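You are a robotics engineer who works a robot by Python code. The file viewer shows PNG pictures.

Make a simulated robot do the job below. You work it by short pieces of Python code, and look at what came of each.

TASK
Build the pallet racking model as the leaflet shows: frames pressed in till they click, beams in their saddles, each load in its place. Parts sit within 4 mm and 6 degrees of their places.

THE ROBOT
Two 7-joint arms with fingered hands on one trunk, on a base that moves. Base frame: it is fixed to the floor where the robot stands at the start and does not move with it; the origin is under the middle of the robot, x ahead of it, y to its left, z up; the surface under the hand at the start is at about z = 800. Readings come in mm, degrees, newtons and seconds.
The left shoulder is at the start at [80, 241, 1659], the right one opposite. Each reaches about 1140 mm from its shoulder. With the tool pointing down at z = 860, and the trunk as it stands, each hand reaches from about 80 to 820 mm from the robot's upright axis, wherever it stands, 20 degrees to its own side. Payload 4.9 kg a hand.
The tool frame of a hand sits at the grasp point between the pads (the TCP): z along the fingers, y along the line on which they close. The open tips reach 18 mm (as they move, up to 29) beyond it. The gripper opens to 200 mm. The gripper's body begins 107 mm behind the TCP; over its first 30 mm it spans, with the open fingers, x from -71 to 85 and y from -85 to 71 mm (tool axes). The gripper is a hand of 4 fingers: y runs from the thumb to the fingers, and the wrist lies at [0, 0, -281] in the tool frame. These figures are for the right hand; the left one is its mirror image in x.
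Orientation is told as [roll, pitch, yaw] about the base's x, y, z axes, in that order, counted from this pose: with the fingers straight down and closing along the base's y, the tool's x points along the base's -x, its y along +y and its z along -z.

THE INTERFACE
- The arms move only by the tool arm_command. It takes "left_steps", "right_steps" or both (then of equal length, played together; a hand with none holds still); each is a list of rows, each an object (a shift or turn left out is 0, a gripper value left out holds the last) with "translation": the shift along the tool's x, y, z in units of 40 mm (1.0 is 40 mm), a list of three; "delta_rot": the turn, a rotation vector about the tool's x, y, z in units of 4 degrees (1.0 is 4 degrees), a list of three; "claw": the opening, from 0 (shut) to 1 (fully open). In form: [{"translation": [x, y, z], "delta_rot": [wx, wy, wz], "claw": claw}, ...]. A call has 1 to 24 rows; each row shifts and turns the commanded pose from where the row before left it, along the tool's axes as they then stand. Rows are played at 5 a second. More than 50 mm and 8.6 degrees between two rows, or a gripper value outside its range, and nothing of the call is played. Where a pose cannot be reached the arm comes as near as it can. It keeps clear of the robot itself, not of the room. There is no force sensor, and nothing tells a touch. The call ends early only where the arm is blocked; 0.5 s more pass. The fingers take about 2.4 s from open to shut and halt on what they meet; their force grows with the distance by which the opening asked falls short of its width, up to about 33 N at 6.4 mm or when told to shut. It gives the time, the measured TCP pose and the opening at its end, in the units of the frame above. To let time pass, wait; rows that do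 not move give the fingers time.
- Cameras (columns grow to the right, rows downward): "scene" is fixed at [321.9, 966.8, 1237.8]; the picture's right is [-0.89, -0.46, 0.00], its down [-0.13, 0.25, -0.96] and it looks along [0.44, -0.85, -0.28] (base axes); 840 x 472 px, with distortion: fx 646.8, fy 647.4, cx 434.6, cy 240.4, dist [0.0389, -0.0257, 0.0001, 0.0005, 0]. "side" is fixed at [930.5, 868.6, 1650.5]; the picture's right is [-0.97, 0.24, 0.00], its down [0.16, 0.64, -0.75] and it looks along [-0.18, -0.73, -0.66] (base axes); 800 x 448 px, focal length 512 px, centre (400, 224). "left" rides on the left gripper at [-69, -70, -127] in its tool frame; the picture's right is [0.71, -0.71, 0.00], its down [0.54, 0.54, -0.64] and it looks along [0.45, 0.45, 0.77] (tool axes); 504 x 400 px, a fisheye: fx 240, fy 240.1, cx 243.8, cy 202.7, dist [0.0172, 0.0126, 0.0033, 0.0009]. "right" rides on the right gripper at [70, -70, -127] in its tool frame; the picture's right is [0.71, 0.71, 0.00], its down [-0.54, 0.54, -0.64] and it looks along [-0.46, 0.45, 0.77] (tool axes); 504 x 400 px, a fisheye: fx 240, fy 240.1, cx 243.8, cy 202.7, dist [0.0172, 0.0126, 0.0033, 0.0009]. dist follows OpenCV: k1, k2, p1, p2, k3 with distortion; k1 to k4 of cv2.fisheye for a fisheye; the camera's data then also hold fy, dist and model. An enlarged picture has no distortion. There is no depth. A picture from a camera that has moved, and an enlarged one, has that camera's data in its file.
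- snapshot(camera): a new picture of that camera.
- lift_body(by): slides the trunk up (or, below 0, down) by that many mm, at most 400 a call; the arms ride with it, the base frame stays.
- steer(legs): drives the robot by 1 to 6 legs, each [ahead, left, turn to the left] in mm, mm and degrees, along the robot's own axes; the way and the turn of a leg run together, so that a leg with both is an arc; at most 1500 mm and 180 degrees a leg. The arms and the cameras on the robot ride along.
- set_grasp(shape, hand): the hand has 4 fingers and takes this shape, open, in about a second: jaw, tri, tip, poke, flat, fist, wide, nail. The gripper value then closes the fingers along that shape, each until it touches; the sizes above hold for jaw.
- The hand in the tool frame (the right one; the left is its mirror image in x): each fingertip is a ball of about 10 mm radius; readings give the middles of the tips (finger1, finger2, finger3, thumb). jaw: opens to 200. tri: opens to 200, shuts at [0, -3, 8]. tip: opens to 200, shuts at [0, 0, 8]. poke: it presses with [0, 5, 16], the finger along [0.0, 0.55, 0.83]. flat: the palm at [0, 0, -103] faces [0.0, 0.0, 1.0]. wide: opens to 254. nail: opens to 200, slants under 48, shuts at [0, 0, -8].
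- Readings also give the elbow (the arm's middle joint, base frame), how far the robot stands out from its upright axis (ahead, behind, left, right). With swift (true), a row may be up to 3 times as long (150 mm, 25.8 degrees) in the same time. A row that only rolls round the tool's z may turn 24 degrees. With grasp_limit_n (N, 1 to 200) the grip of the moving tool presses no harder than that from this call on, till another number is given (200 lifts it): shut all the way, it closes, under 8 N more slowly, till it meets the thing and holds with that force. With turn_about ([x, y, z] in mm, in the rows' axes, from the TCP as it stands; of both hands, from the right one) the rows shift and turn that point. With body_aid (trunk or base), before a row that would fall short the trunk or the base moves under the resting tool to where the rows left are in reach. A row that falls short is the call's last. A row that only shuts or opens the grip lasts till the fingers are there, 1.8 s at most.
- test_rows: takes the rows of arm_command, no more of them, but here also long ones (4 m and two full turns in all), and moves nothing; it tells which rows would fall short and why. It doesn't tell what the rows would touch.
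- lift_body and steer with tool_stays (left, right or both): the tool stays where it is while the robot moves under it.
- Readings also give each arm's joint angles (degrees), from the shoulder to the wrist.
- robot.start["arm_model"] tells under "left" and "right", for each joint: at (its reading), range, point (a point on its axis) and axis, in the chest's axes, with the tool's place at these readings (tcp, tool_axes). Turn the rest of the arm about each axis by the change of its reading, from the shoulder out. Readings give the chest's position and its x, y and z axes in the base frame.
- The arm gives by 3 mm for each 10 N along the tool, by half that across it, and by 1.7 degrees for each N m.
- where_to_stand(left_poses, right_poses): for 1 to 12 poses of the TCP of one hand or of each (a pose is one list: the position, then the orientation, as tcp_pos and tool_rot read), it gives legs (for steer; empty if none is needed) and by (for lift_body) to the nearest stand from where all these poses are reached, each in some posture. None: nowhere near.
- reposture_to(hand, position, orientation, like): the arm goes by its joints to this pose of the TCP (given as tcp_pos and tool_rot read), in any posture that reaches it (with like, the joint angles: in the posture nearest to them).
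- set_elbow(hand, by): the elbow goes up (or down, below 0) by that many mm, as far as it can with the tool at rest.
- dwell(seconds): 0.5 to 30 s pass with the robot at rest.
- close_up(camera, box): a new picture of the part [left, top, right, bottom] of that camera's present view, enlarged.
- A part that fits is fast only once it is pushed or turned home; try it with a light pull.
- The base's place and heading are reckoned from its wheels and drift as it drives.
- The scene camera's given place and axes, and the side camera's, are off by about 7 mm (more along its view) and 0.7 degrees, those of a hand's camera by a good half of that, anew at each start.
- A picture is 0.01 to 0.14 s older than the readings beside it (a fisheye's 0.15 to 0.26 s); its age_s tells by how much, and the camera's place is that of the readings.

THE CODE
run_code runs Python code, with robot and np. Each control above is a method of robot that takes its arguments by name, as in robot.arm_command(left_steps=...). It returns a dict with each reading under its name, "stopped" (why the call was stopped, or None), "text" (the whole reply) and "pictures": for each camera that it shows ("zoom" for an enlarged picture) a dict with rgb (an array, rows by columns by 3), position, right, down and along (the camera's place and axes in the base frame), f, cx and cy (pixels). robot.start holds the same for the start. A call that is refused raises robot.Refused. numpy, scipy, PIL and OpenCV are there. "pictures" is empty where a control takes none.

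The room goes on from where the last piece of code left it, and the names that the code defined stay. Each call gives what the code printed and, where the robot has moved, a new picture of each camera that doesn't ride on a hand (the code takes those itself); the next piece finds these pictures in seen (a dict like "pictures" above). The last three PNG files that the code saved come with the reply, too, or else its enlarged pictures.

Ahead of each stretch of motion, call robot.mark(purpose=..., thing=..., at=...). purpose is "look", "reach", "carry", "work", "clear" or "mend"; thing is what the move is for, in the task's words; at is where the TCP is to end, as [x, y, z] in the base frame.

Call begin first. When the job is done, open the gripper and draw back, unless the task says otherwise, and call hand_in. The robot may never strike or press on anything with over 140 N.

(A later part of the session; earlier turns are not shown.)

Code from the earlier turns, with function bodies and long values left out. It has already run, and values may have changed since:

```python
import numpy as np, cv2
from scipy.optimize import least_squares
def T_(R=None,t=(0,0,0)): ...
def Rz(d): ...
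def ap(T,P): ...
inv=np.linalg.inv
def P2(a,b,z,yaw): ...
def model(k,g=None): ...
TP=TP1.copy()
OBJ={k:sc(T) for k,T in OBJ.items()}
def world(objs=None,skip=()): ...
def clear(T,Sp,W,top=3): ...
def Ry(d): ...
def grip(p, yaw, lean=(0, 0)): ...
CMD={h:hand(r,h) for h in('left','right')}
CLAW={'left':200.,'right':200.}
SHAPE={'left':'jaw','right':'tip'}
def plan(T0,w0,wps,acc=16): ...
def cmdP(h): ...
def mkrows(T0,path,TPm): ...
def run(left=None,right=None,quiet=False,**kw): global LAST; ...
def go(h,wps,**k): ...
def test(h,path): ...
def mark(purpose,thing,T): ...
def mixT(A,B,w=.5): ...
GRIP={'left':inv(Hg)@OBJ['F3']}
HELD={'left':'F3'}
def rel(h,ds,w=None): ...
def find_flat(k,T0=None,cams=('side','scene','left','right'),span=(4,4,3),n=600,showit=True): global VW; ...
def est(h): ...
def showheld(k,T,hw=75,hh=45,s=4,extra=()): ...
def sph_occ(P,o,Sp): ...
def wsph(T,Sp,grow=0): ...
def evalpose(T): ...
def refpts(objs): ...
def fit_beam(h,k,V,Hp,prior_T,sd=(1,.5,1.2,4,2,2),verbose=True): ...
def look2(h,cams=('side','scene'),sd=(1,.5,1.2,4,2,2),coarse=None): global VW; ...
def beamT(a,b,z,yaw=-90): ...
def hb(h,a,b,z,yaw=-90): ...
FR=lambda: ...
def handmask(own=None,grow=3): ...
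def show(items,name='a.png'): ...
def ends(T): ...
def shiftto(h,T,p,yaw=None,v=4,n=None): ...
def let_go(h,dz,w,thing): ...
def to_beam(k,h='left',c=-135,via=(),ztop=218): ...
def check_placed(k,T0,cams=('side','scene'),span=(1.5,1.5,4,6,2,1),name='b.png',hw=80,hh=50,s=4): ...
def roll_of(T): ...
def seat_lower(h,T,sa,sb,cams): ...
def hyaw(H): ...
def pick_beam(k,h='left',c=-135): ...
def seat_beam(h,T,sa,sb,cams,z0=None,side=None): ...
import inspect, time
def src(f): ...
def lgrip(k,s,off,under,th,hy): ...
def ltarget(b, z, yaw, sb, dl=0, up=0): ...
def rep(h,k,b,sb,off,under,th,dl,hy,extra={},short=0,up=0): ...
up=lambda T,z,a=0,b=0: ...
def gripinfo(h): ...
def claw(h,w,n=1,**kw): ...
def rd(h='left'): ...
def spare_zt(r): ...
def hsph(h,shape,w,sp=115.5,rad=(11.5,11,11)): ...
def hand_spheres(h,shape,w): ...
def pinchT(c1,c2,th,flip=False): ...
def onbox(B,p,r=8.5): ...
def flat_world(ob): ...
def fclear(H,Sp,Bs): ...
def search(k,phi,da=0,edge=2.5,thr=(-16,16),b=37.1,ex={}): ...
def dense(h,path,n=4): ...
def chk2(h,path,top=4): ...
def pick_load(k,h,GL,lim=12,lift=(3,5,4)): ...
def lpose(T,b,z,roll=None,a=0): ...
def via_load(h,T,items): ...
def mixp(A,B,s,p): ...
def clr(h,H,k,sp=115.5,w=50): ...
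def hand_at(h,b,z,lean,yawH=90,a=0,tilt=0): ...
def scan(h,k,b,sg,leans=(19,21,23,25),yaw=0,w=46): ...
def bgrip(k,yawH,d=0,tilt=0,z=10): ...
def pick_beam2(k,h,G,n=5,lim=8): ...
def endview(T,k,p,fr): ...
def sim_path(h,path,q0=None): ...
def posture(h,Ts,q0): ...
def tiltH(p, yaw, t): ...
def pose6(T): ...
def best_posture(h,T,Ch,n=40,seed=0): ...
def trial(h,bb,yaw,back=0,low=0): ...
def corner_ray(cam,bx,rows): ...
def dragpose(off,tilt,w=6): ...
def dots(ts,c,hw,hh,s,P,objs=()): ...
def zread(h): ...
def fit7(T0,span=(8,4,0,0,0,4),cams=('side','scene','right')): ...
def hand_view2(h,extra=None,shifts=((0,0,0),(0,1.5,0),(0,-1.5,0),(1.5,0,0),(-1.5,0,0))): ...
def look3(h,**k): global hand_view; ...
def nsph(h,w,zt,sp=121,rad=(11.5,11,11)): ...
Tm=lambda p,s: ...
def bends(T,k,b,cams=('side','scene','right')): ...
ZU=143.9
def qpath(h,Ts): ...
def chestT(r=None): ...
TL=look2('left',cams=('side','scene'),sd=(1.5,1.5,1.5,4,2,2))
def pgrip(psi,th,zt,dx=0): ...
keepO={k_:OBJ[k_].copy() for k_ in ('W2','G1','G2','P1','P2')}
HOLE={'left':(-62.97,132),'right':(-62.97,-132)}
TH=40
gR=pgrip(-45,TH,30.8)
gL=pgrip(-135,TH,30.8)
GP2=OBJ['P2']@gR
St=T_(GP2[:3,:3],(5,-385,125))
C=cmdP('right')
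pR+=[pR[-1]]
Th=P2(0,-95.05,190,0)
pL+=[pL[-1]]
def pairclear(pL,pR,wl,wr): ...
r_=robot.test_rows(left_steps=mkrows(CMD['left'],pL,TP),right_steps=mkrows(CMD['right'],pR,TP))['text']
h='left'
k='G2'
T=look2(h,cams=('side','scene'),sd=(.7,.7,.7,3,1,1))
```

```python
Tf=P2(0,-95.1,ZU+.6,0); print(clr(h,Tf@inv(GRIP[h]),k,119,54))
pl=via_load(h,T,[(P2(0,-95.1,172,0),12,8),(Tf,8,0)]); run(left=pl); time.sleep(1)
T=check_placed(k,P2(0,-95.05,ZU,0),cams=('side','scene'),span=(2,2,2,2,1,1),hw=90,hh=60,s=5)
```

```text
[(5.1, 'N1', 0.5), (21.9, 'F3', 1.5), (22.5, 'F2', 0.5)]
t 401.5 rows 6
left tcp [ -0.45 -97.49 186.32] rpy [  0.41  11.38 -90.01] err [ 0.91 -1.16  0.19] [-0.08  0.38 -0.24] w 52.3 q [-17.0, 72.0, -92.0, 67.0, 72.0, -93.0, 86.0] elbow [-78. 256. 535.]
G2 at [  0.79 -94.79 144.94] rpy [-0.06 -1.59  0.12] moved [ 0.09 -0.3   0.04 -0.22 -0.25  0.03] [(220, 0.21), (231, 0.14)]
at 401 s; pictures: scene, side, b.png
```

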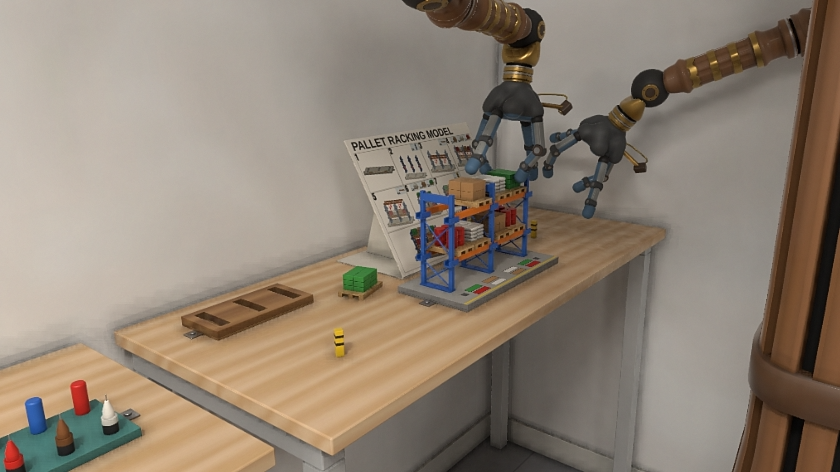

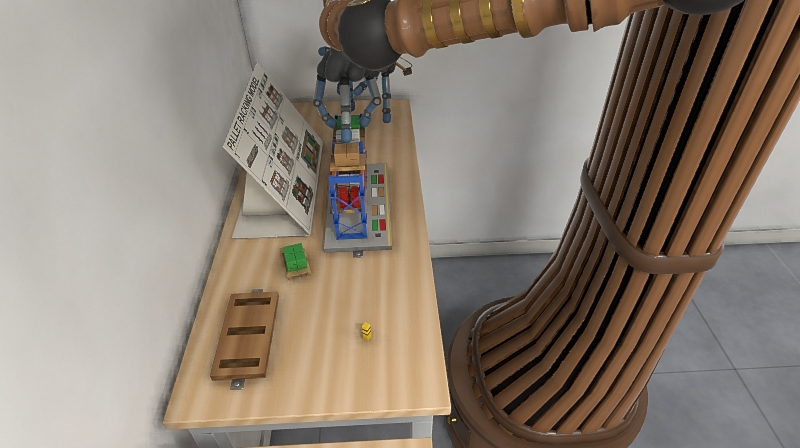

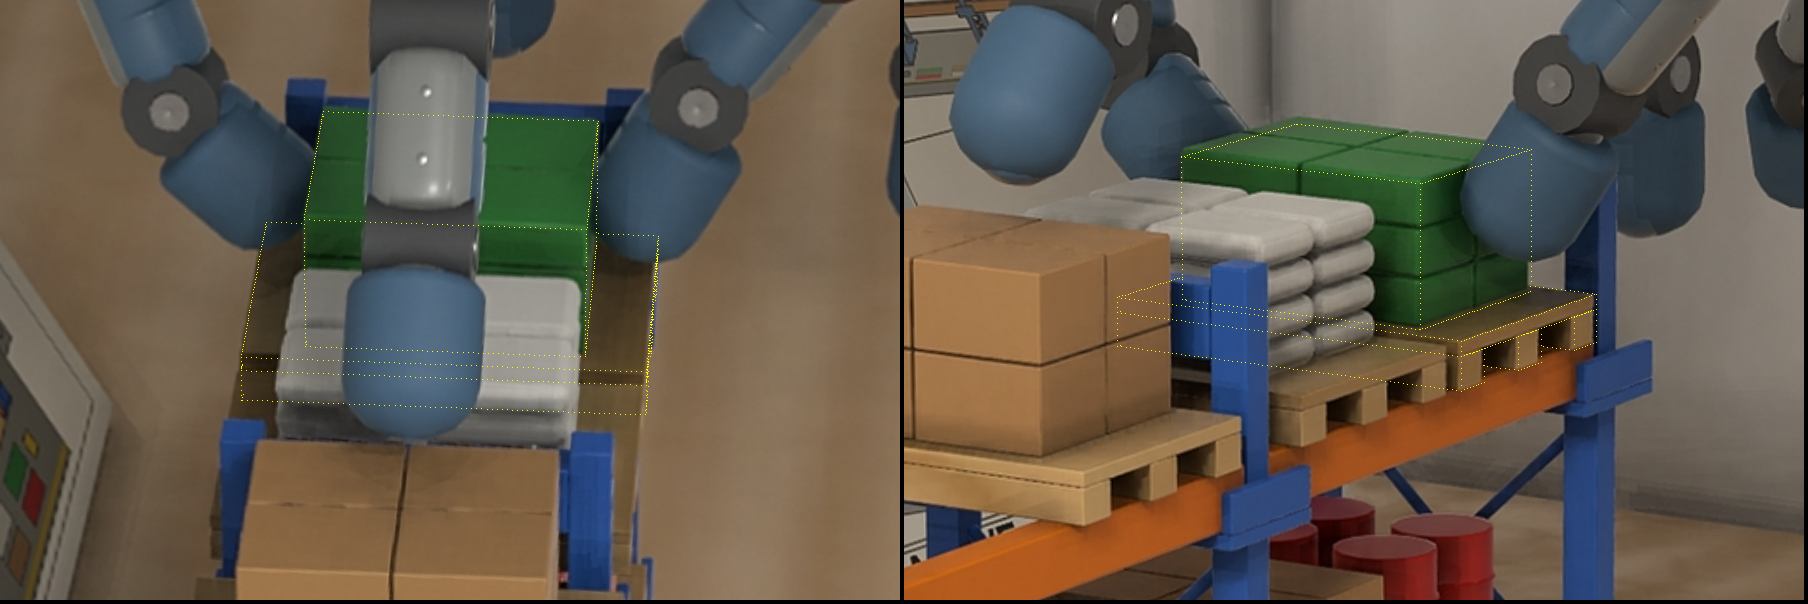

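```python
mark('clear','green load',up(cmdP(h),40))
C=cmdP(h); run(left=[(up(C,-.8,-.3),0),(up(C,-.8,-.3),66),(up(C,-.8,-.3),70)],quiet=True); HELD[h]=None; rd(h)
T=check_placed(k,P2(0,-95.05,ZU,0),cams=('side','scene'),span=(2,2,1,1,2,1),hw=90,hh=60,s=5); OBJ[k]=T
GLG1=lgrip('G1',-1,0,4.5,-9,-90); GG1=OBJ['G1']@GLG1; print(hyaw(GG1),clr(h,GG1,'G1',146,72),clr(h,GG1,'G1',115.5,54),clr(h,P2(0,95.05,ZU,0)@GLG1,'G1',115.5,54))
Hv=up(GG1,30); C=cmdP(h)
pL=go(h,[(up(C,45),None,24,22),(mixp(C,Hv,.45,(40,150,255)),72,46,60),(mixp(C,Hv,1,(118,225,190)),72,46,50),(Hv,72,36,0)]); pL+=[pL[-1]]
chk2(h,pL,6); test(h,pL)
```

```text
t 403.3 w 69.9 gap 67.4 z 7.6 spare -147.0 140.8
G2 at [  0.08 -94.38 144.41] rpy [-0.46 -0.36  0.03] moved [ 0.1  -0.39 -0.04 -0.8  -0.05 -0.05] [(264, 0.15), (244, 0.12)]
-164.44513938629106 [(14.4, 'leaflet', 1.0), (18.9, 'F1', 2.5), (22.5, 'table', 0.5)] [(8.9, 'table', 0.5), (19.9, 'leaflet', 1.0), (20.8, 'F1', 2.5)] [(7.1, 'W2', 2.5), (17.4, 'F2', 2.5), (21.7, 'F1', 1.5)]
left 19 rows [(6.4, 'G2', 1.5, 0.0), (15.5, 'leaflet', 1.0, 17.75), (22.3, 'G1', 3.5, 17.75), (22.5, 'F1', 2.5, 15.75), (24.1, 'F3', 1.5, 0.0), (28.6, 'B8', 1.5, 0.0)] other hand 68.7
every row is in reach
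left fingertips at the last pose, as now bent (base frame): [[842.0, -2.0, 908.0], [986.0, -35.0, 865.0], [1123.0, 22.0, 860.0], [978.0, 54.0, 865.0]]
at 403 s; pictures: scene, side, b.png
```

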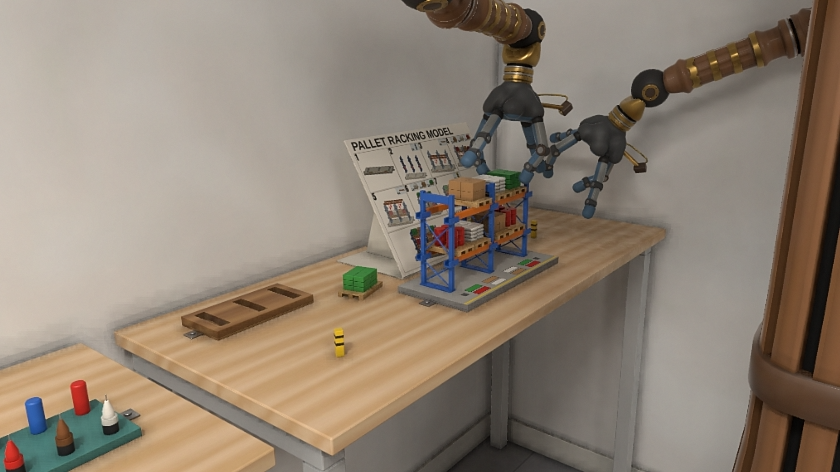

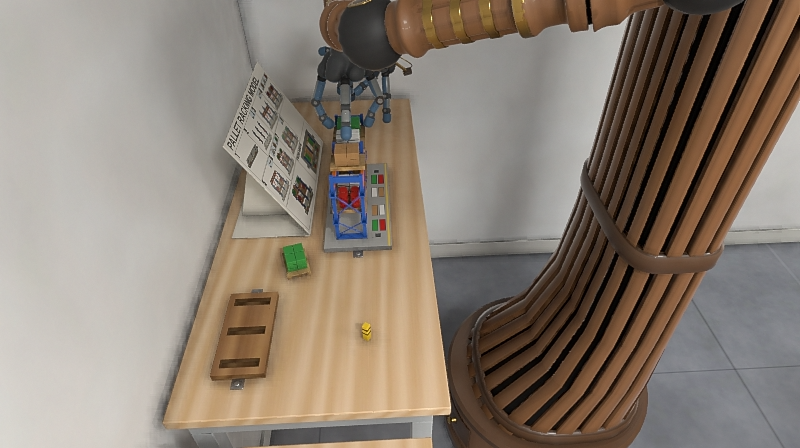

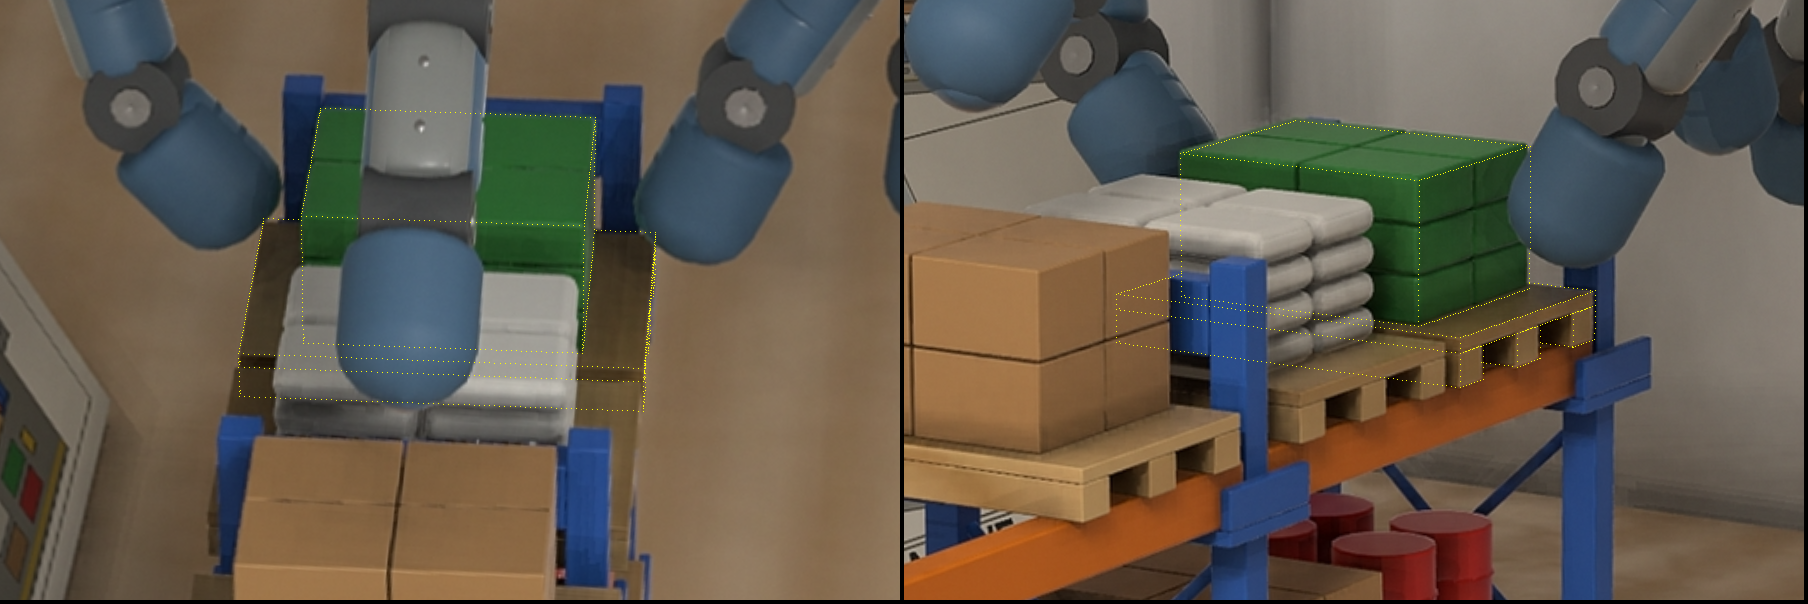

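```python
LAST=robot.set_grasp(shape='jaw',hand='right'); SHAPE['right']='jaw'; CLAW['right']=200
T=find_flat('P2',cams=('side','scene','right'),span=(2,2,4))
GP2=OBJ['P2']@gR; ax=GP2[:3,2]; Hp2=T_(t=-ax*30+[0,0,12])@GP2; C=cmdP('right')
pR=[(C,200-16*(i+1)) for i in range(3)]+plan(C,152,[(mixp(C,Hp2,.8,Hp2[:3,3]+[-8,-12,35]),60,12,20),(Hp2,38,10,0)]); pR+=[pR[-1]]
chk2('right',pR,5); test('right',pR); print(pairclear(pL,pR,('tip',72,146),('jaw',150)))
```

```text
right view 570 / 588 med 0.106 tcp [   6.38 -383.98  125.91] - reading [0.9  1.01 0.38] 
P2 at [  43.66 -310.71  -13.77] rpy [0.   0.   8.68] moved [-0.   -0.04 -0.16] [(84, 0.13), (84, 0.08)]
  shift [-0.18  0.25  0.  ] 0.89
right 14 rows [(25.5, 'P2', 0.5, 12.75), (43.1, 'table', 0.5, 12.75), (76.9, 'leaflet', 2.5, 12.75), (89.4, 'leafbase', 2.5, 12.75), (114.9, 'F3', 1.0, 9.75)] other hand 16.4
every row is in reach
right fingertips at the last pose, as now bent (base frame): [[729.0, -401.0, 816.0], [848.0, -406.0, 915.0], [843.0, -561.0, 916.0], [723.0, -558.0, 815.0]]
[58, 57, 72, 104, 143, 185, 227, 270, 301, 328, 355, 381, 390, 389, 381, 372, 368, 367, 367]
at 404 s; pictures: scene, side, a.png
```

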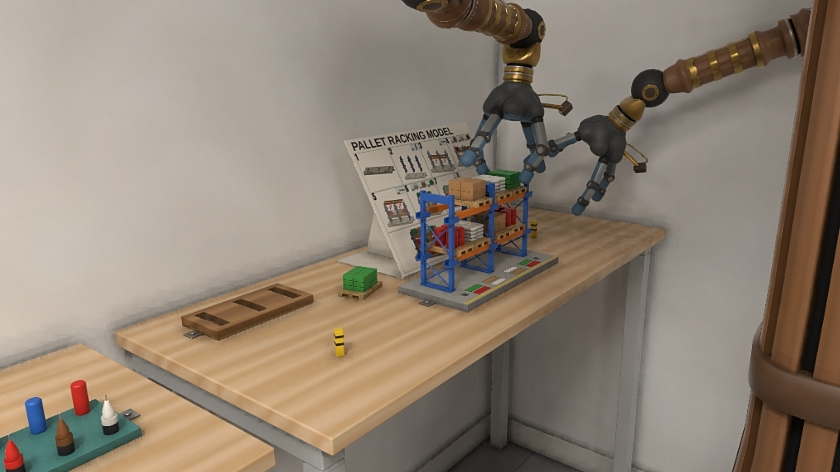

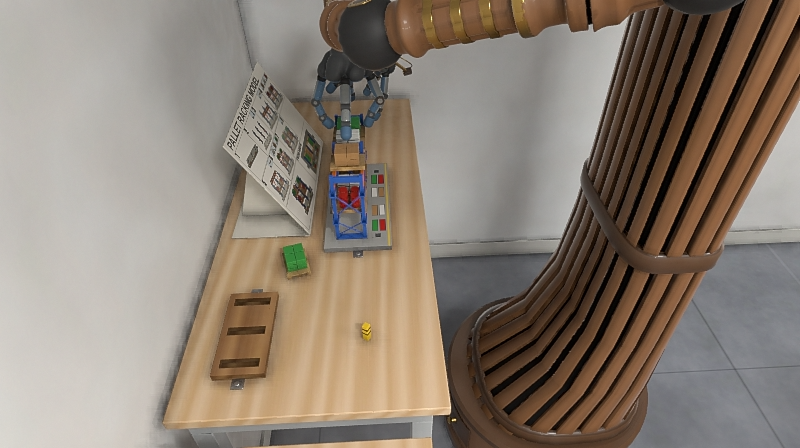

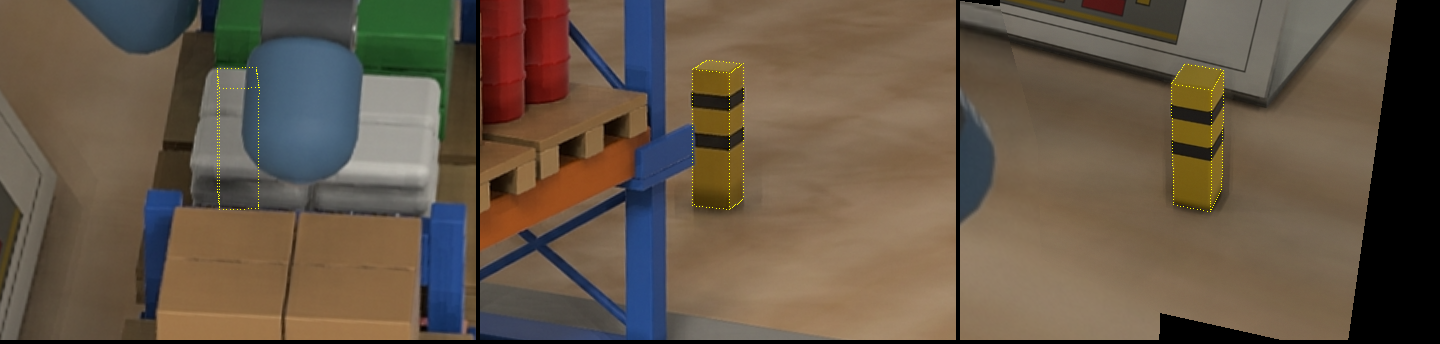

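```python
mark('reach','green load',GG1)
run(left=pL,right=pR); h='left'; k='G1'; rd(h); rd('right')
T=find_flat('G1',cams=('side','scene','left'),span=(1.5,1.5,1.5)); print(est(h)[:3,3],cmdP(h)[:3,3])
```

```text
t 408.3 rows 19
left tcp [127.83 206.43  60.53] rpy [  -0.08   -8.99 -164.42] err [ 0.07 -0.18  2.01] [ 0.07  0.01 -0.03] w 70.6 q [20.0, 65.0, -102.0, 71.0, 78.0, -75.0, -20.0] elbow [-80. 527. 478.]
right tcp [  19.49 -315.21   59.3 ] rpy [ 30.79 -27.02 -43.51] err [-0.03 -0.82  1.16] [-0.27  0.17 -0.27] w 38.5 q [104.0, 62.0, -125.0, 107.0, 36.0, -31.0, -24.0] elbow [-529. -441.  442.]
t 408.3 w 70.6 gap 68.8 z 7.4 spare -147.0 145.8
t 408.3 w 38.5 gap 37.7 z 8.3 spare 27.6 -29.3
left view 274 / 307 med 0.078 tcp [127.3  205.96  60.02] - reading [-0.02 -0.86 -0.01] 
G1 at [126.49 206.27 -13.77] rpy [  0.     0.   -74.51] moved [ 0.05 -0.13  0.04] [(523, 0.12), (455, 0.18), (350, 0.2)]
  shift [-0.06  0.    0.  ] -0.07
[127.39 206.35  59.76] [127.76 206.6   58.53]
at 408 s; pictures: scene, side, a.png
```

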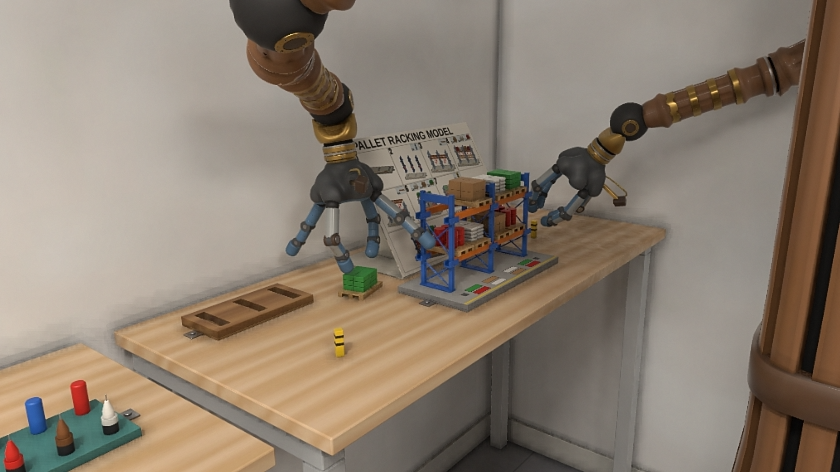

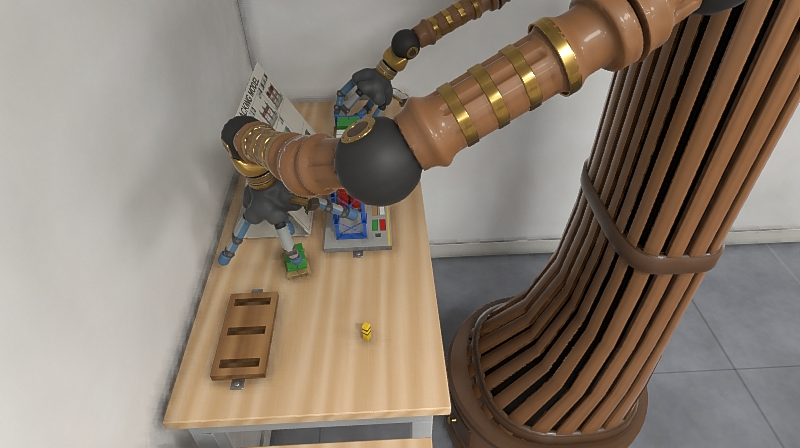

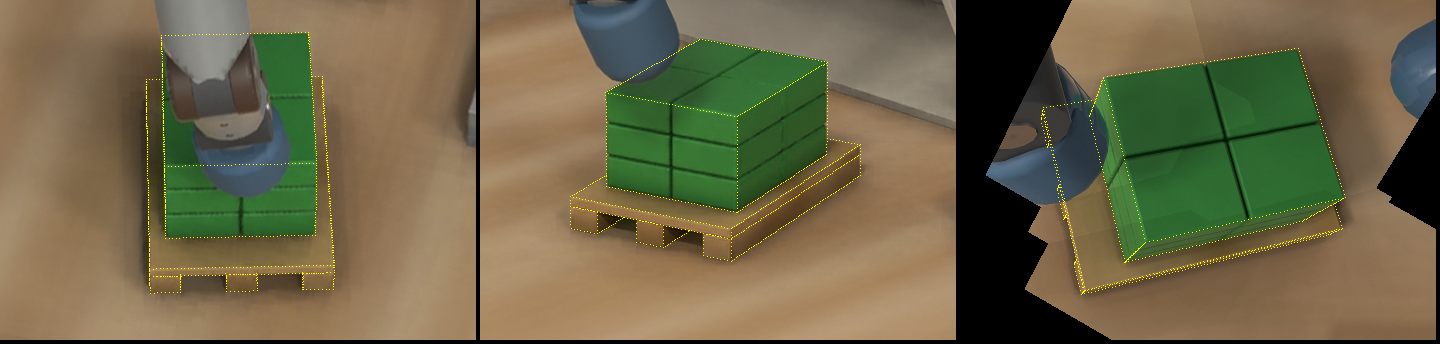

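```python
pick_load(k,h,GLG1,lim=10)
assert 48<LAST['left_grip_width']<58
mark('carry','green load',P2(0,95.05,ZU,0)@GLG1)
run(left=rel(h,[(0,0,3),(0,1,5),(0,2,7),(0,0,0)])); rd(h)
T=look2(h,cams=('side','scene'),sd=(1.5,1.5,1.5,4,2,2)); showheld(k,T,hw=70,hh=50,s=3.8); print(np.round(GRIP[h],2))
Th=P2(0,95.05,192,0)
pl=via_load(h,T,[(mixp(T,Th,.05,(124,222,90)),34,40),(mixp(T,Th,.55,(85,215,216)),40,60),(mixp(T,Th,1,(0,100,216)),36,16),(Th,16,0)]); pl+=[pl[-1]]
chk2(h,pl,6); test(h,pl)
```

```text
t 410.8 w 52.9 gap 50.4 z 7.8 spare -135.8 135.3
t 411.8 rows 4
left tcp [129.75 209.73  42.53] rpy [  -0.08   -8.89 -164.42] err [ 1.68 -0.13  0.24] [ 0.07  0.1  -0.1 ] w 52.9 q [20.0, 64.0, -102.0, 69.0, 78.0, -74.0, -22.0] elbow [-84. 520. 474.]
t 411.8 w 52.9 gap 50.4 z 7.8 spare -117.0 121.0
left view 338 / 355 med 0.075 tcp [128.83 208.2   39.55] - reading [-0.31 -1.86 -2.58] 
G1 at [127.19 207.01   0.44] rpy [  0.26  -0.32 -74.43] vs prior [ 0.53 -0.78  3.19  0.26 -0.31 -0.04] [('left', 447, 0.23), (None, 595, 0.12), (None, 546, 0.14)]
[[-0.    0.99 -0.16  4.24]
 [ 1.    0.   -0.01  0.69]
 [-0.01 -0.16 -0.99 38.93]
 [ 0.    0.    0.    1.  ]]
left 18 rows [(11.9, 'held-N1', 16.75), (16.3, 'held-F1', 16.75), (19.3, 'F1', 2.5, 5.5), (19.4, 'held-table', 0.0), (25.5, 'table', 0.5, 0.0), (43.6, 'B4', 2.5, 0.0)] other hand 249.8
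every row is in reach
left fingertips at the last pose, as now bent (base frame): [[813.0, -189.0, 1060.0], [871.0, -83.0, 1040.0], [857.0, 42.0, 1024.0], [802.0, -70.0, 1040.0]]
at 412 s; pictures: scene, side, a.png
```

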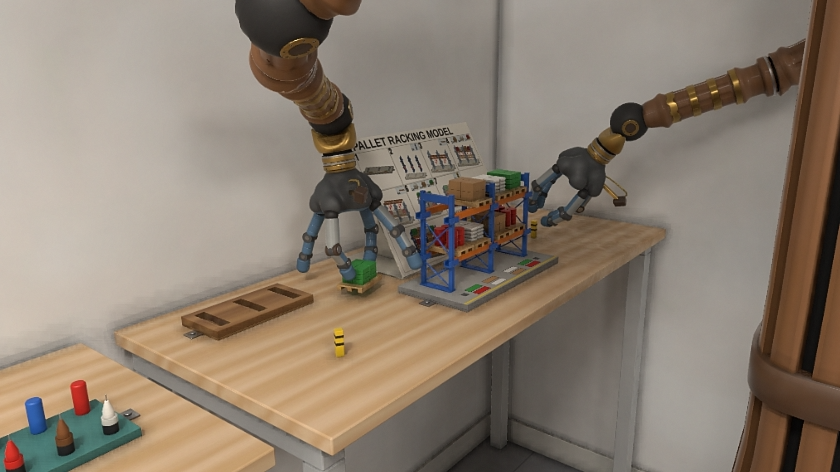

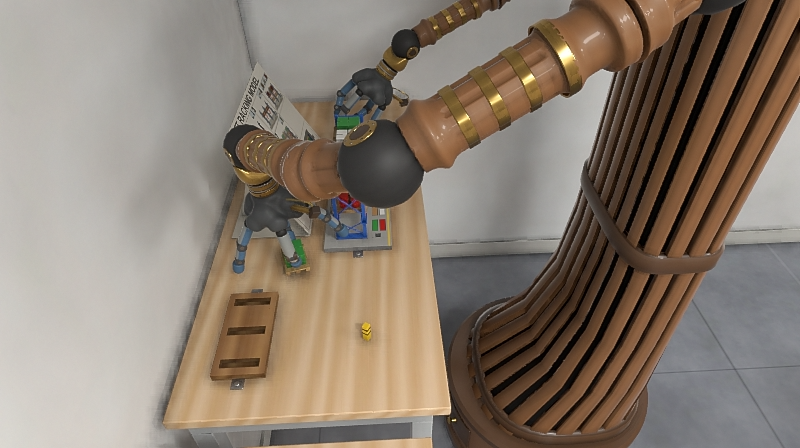

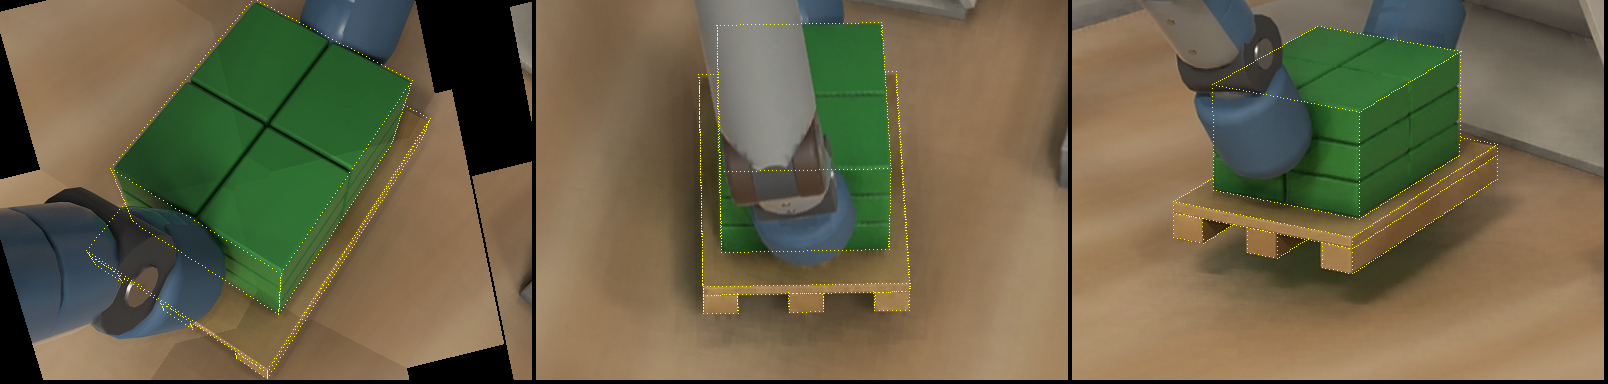

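```python
run(left=pl); rd(h)
T=look2(h,cams=('side','scene'),sd=(1,1,2,3,1,1)); showheld(k,T,hw=70,hh=50,s=4.4); print(np.round(GRIP[h],2))
Tf=P2(0,95.1,ZU+.6,0); print(clr(h,Tf@inv(GRIP[h]),k,117,54))
```

```text
t 415.6 rows 18
left tcp [ -2.51  96.21 234.55] rpy [ -0.39  -9.22 -90.01] err [-0.24 -0.64  0.69] [ 0.07  0.04 -0.03] w 52.9 q [24.0, 68.0, -94.0, 109.0, 69.0, -84.0, 85.0] elbow [-75. 552. 505.]
t 415.6 w 52.9 gap 50.4 z 7.8 spare -116.4 116.2
left view 544 / 612 med 0.071 tcp [ -1.47  96.13 234.66] - reading [0.69 0.24 0.34] 
G1 at [ -0.88  94.22 194.52] rpy [ 0.42  0.56 -0.08] vs prior [ 0.44 -0.1  -1.02  0.15  0.34 -0.03] [('left', 478, 0.06), (None, 302, 0.09)]
[[-0.    0.99 -0.16  4.38]
 [ 1.    0.    0.    0.96]
 [ 0.   -0.16 -0.99 39.94]
 [ 0.    0.    0.    1.  ]]
[(7.1, 'W2', 2.5), (17.6, 'F2', 2.5), (20.4, 'F1', 1.5)]
at 416 s; pictures: scene, side, a.png
```

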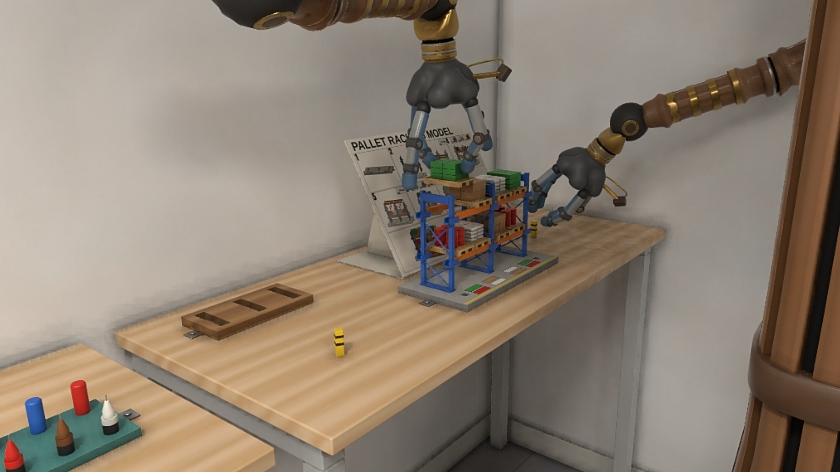

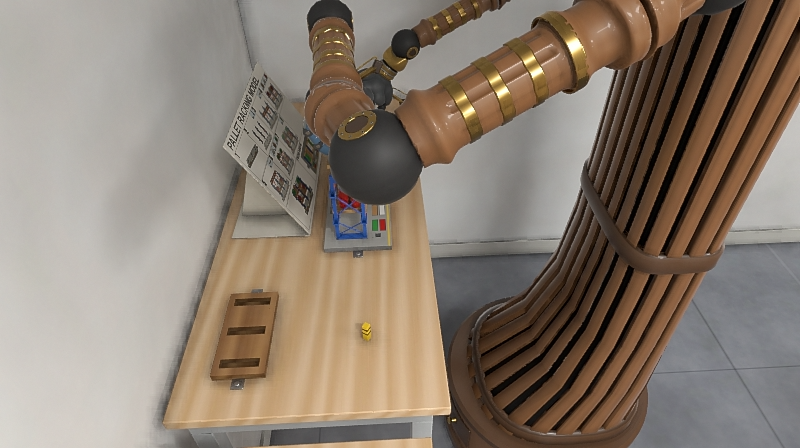

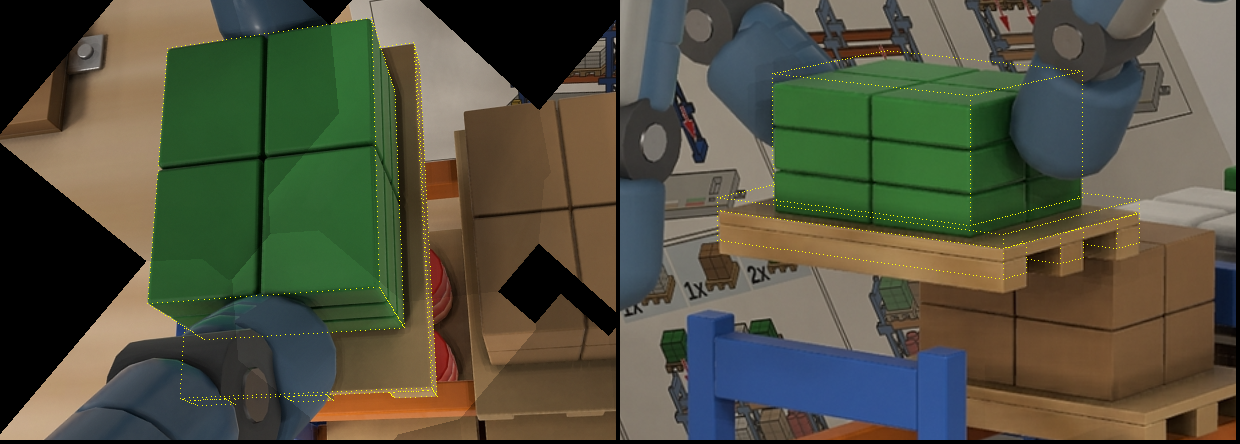

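```python
T2=check_placed(k,up(T,-3),cams=('scene',),span=(.3,.3,1.5,.5,.5,.3))
T=T.copy(); T[2,3]=T2[2,3]; T[:2,3]=.5*(T[:2,3]+T2[:2,3]); print(T[:3,3]); assert abs(T[2,3]-191.5)<1.5
pl=via_load(h,T,[(P2(0,95.0,176,0),12,8),(Tf,8,0)]); pl+=[pl[-1]]; run(left=pl); time.sleep(1)
T=check_placed(k,P2(0,95.05,ZU,0),cams=('side','scene','left'),span=(2,2,2,2,1,1),hw=70,hh=50,s=4.4)
```

```text
G1 at [ -2.93  96.07 192.59] rpy [-0.9   0.54 -0.66] moved [-1.88  1.9   0.57 -0.86  0.07 -0.76] [(396, 0.09)]
[ -1.9   95.14 192.59]
t 417.1 rows 7
left tcp [ -0.29  95.8  185.85] rpy [  0.31  -9.52 -90.11] err [ 0.48 -1.32  0.09] [-0.05  0.16  0.06] w 52.9 q [24.0, 65.0, -98.0, 107.0, 65.0, -81.0, 84.0] elbow [-89. 548. 481.]
left view 497 / 538 med 0.068 tcp [  0.02  97.59 188.16] - reading [-0.17  2.06  2.81] 
G1 at [  1.67  95.69 144.55] rpy [-0.3  -0.64 -0.24] moved [ 0.    0.   -0.06 -0.23 -0.01 -0.36] [(45, 0.24), (338, 0.15), (284, 0.09)]
at 417 s; pictures: scene, side, b.png
```

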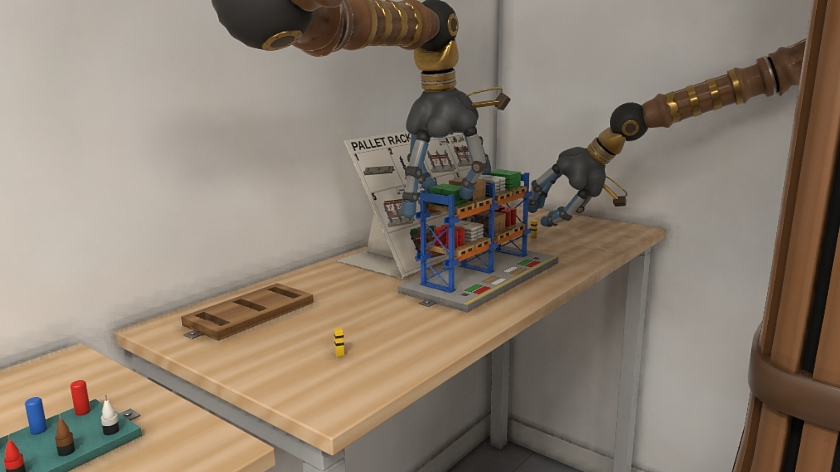

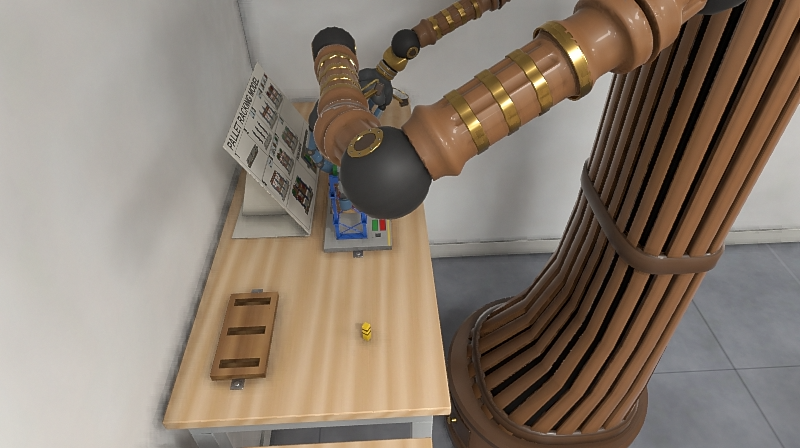

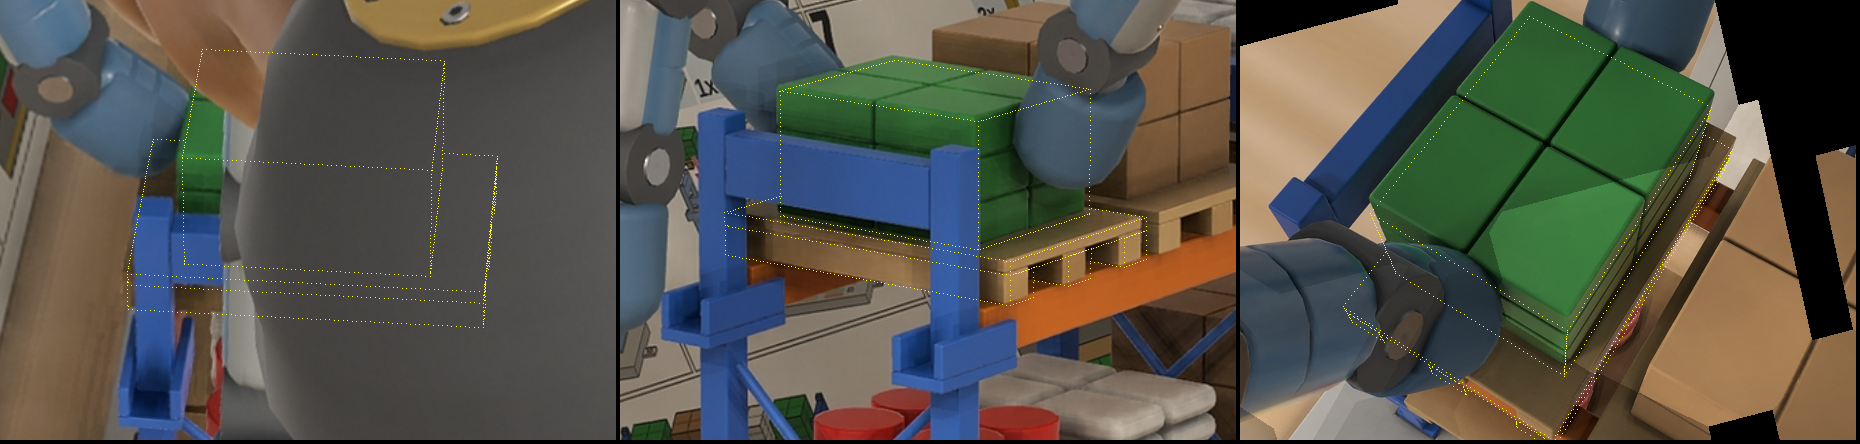

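```python
mark('clear','green load',up(cmdP(h),40))
C=up(cmdP(h),-.5,-1.0,-.3); run(left=[(C,0),(C,66),(C,70)],quiet=True); HELD[h]=None; rd(h)
T=check_placed(k,P2(0,95.05,ZU,0),cams=('side','scene','left'),span=(2,2,1,1,1,1),hw=70,hh=50,s=4.4); OBJ[k]=T
T=find_flat('P1',cams=('side','scene'),span=(2,2,4))
```

```text
t 418.9 w 70.0 gap 67.7 z 8.0 spare -147.2 142.3
left view 512 / 548 med 0.067 tcp [ -0.99  96.51 184.5 ] - reading [ 0.97  0.84 -1.83] 
G1 at [  0.33  94.54 144.29] rpy [-0.44 -0.33 -0.36] moved [-0.02  0.08 -0.07 -0.19 -0.11 -0.15] [(56, 0.25), (366, 0.16), (380, 0.14)]
P1 at [-35.25 419.66 -13.77] rpy [ 0.    0.   53.16] moved [0.08 0.36 4.82] [(81, 0.14), (66, 0.12)]
  shift [ 0.02 -0.24  0.  ] 16.69
at 419 s; pictures: scene, side, b.png, a.png
```

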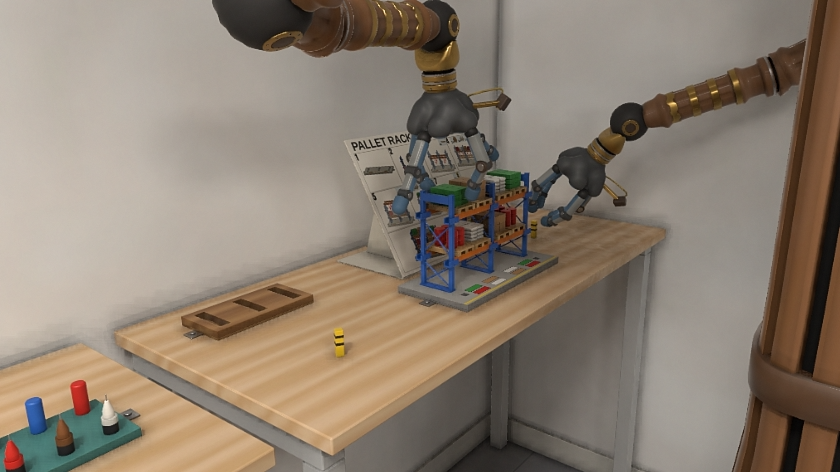

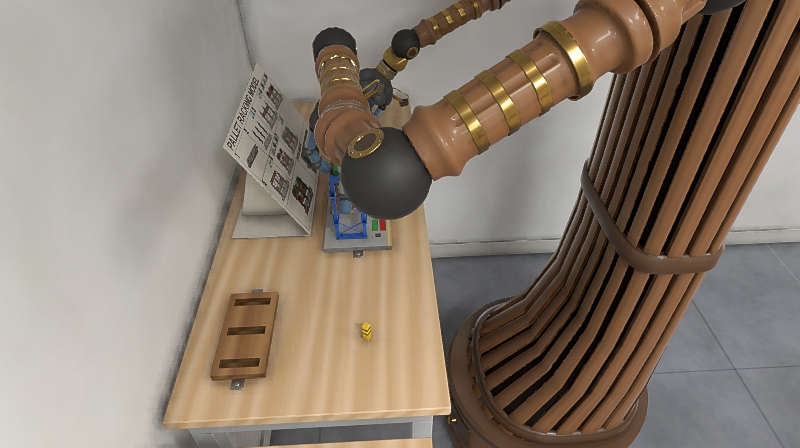

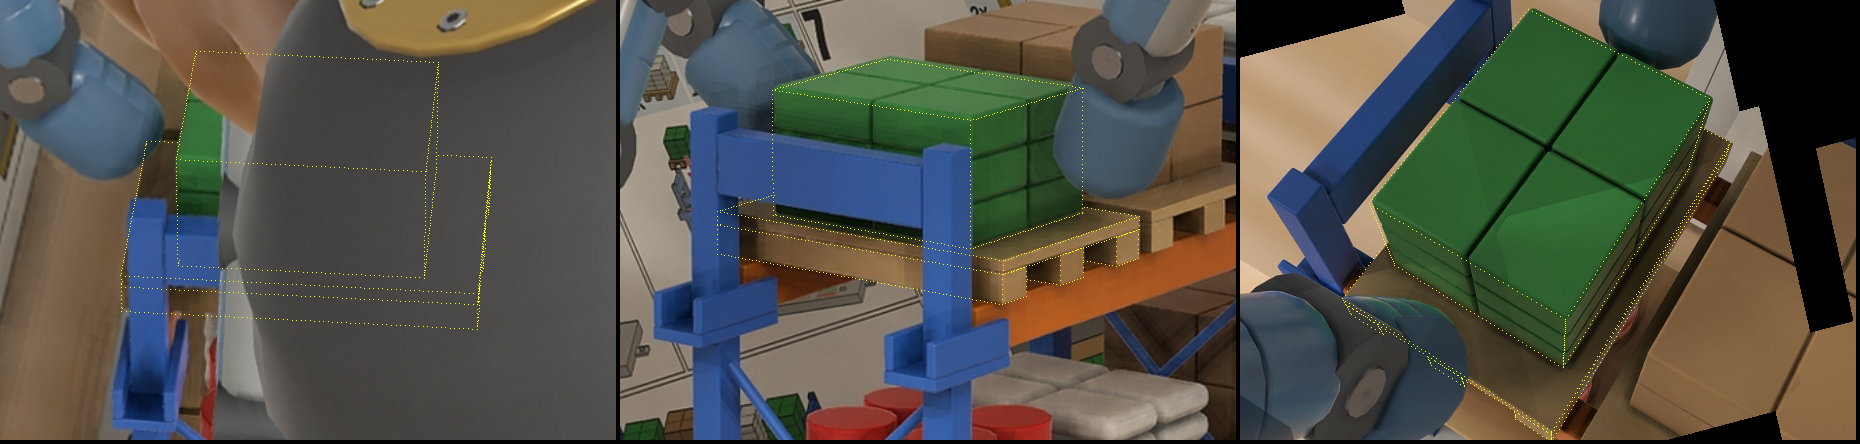

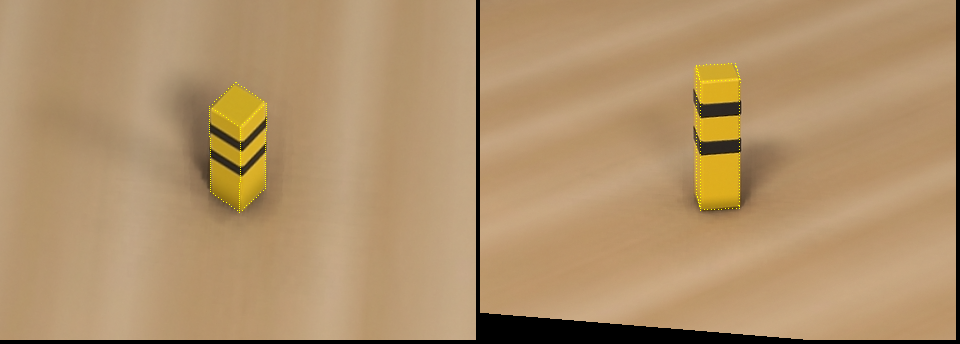

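```python
T=find_flat('P1',cams=('side','scene'),span=(.5,.5,3),showit=False)
show([(v[0],ap(T,[0,0,21]),20,30,14,[(T,model('P1'))]) for v in VW.values()])
Hi=P2(*HOLE['left'],-8,0)@gL; C=cmdP('left')
for dy in (0,-90):
    Gp=T@T_(Rz(dy))@gL; seq=[mixp(C,Gp,s,p) for s,p in ((0,(0,100,240)),(.3,(-10,220,240)),(.6,(-30,330,190)),(1,Gp[:3,3]+[0,0,60]))]+[Gp,up(Gp,50),mixp(Gp,Hi,.5,(-90,270,90)),up(Hi,30),Hi]
    print(dy,[r_ for r_ in qpath('left',seq)[4::4]]); print(robot.test_rows(left_steps=mkrows(CMD['left'],[(s,70) for s in seq],TP))['text'].split('\n')[0])
HiR=P2(*HOLE['right'],-8,0)@gR; seq=[GP2,up(GP2,50),mixp(GP2,HiR,.5,(-60,-250,90)),up(HiR,30,-15),up(HiR,15),HiR]
print(robot.test_rows(right_steps=mkrows(CMD['right'],[(s,38) for s in seq],TP))['text']); print(qpath('right',seq)); print(LAST['trunk travel left (down, up)'])
```

```text
P1 at [-35.11 420.   -13.77] rpy [ 0.    0.   55.51] moved [ 0.08 -0.07  1.72] [(82, 0.19), (84, 0.15)]
  shift [0.14 0.34 0.  ] 2.35
0 [(array([  34.,   65., -135.,  108.,   29.,  -97.,  110.]), np.float64(0.0)), (array([   5.,   68., -137.,  109.,   16.,  -86.,   91.]), np.float64(0.0))]
every row is in reach
-90 [(array([  75.,   71., -145.,  115.,   -5.,  -28.,   22.]), np.float64(0.0)), (array([  64.,   20., -132.,  109.,  -23.,  -82.,   28.]), np.float64(0.0))]
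every row is in reach
every row is in reach
right fingertips at the last pose, as now bent (base frame): [[721.0, -264.0, 824.0], [751.0, -270.0, 850.0], [744.0, -310.0, 850.0], [714.0, -304.0, 824.0]]
[(array([ 100.,   58., -124.,  100.,   35.,  -29.,  -25.]), np.float64(0.0)), (array([ 100.,   62., -123.,  107.,   37.,  -33.,  -23.]), np.float64(0.0)), (array([ 105.,   69., -137.,  123.,    9.,  -38.,   10.]), np.float64(0.02)), (array([ 105.,   56., -145.,  127.,   -5.,  -54.,   17.]), np.float64(3.76)), (array([ 105.,   54., -145.,  124.,   -7.,  -53.,   17.]), np.float64(0.0)), (array([ 105.,   53., -145.,  122.,   -7.,  -51.,   16.]), np.float64(1.34))]
[-506.0, 334.0]
at 419 s; pictures: scene, side, a.png
```

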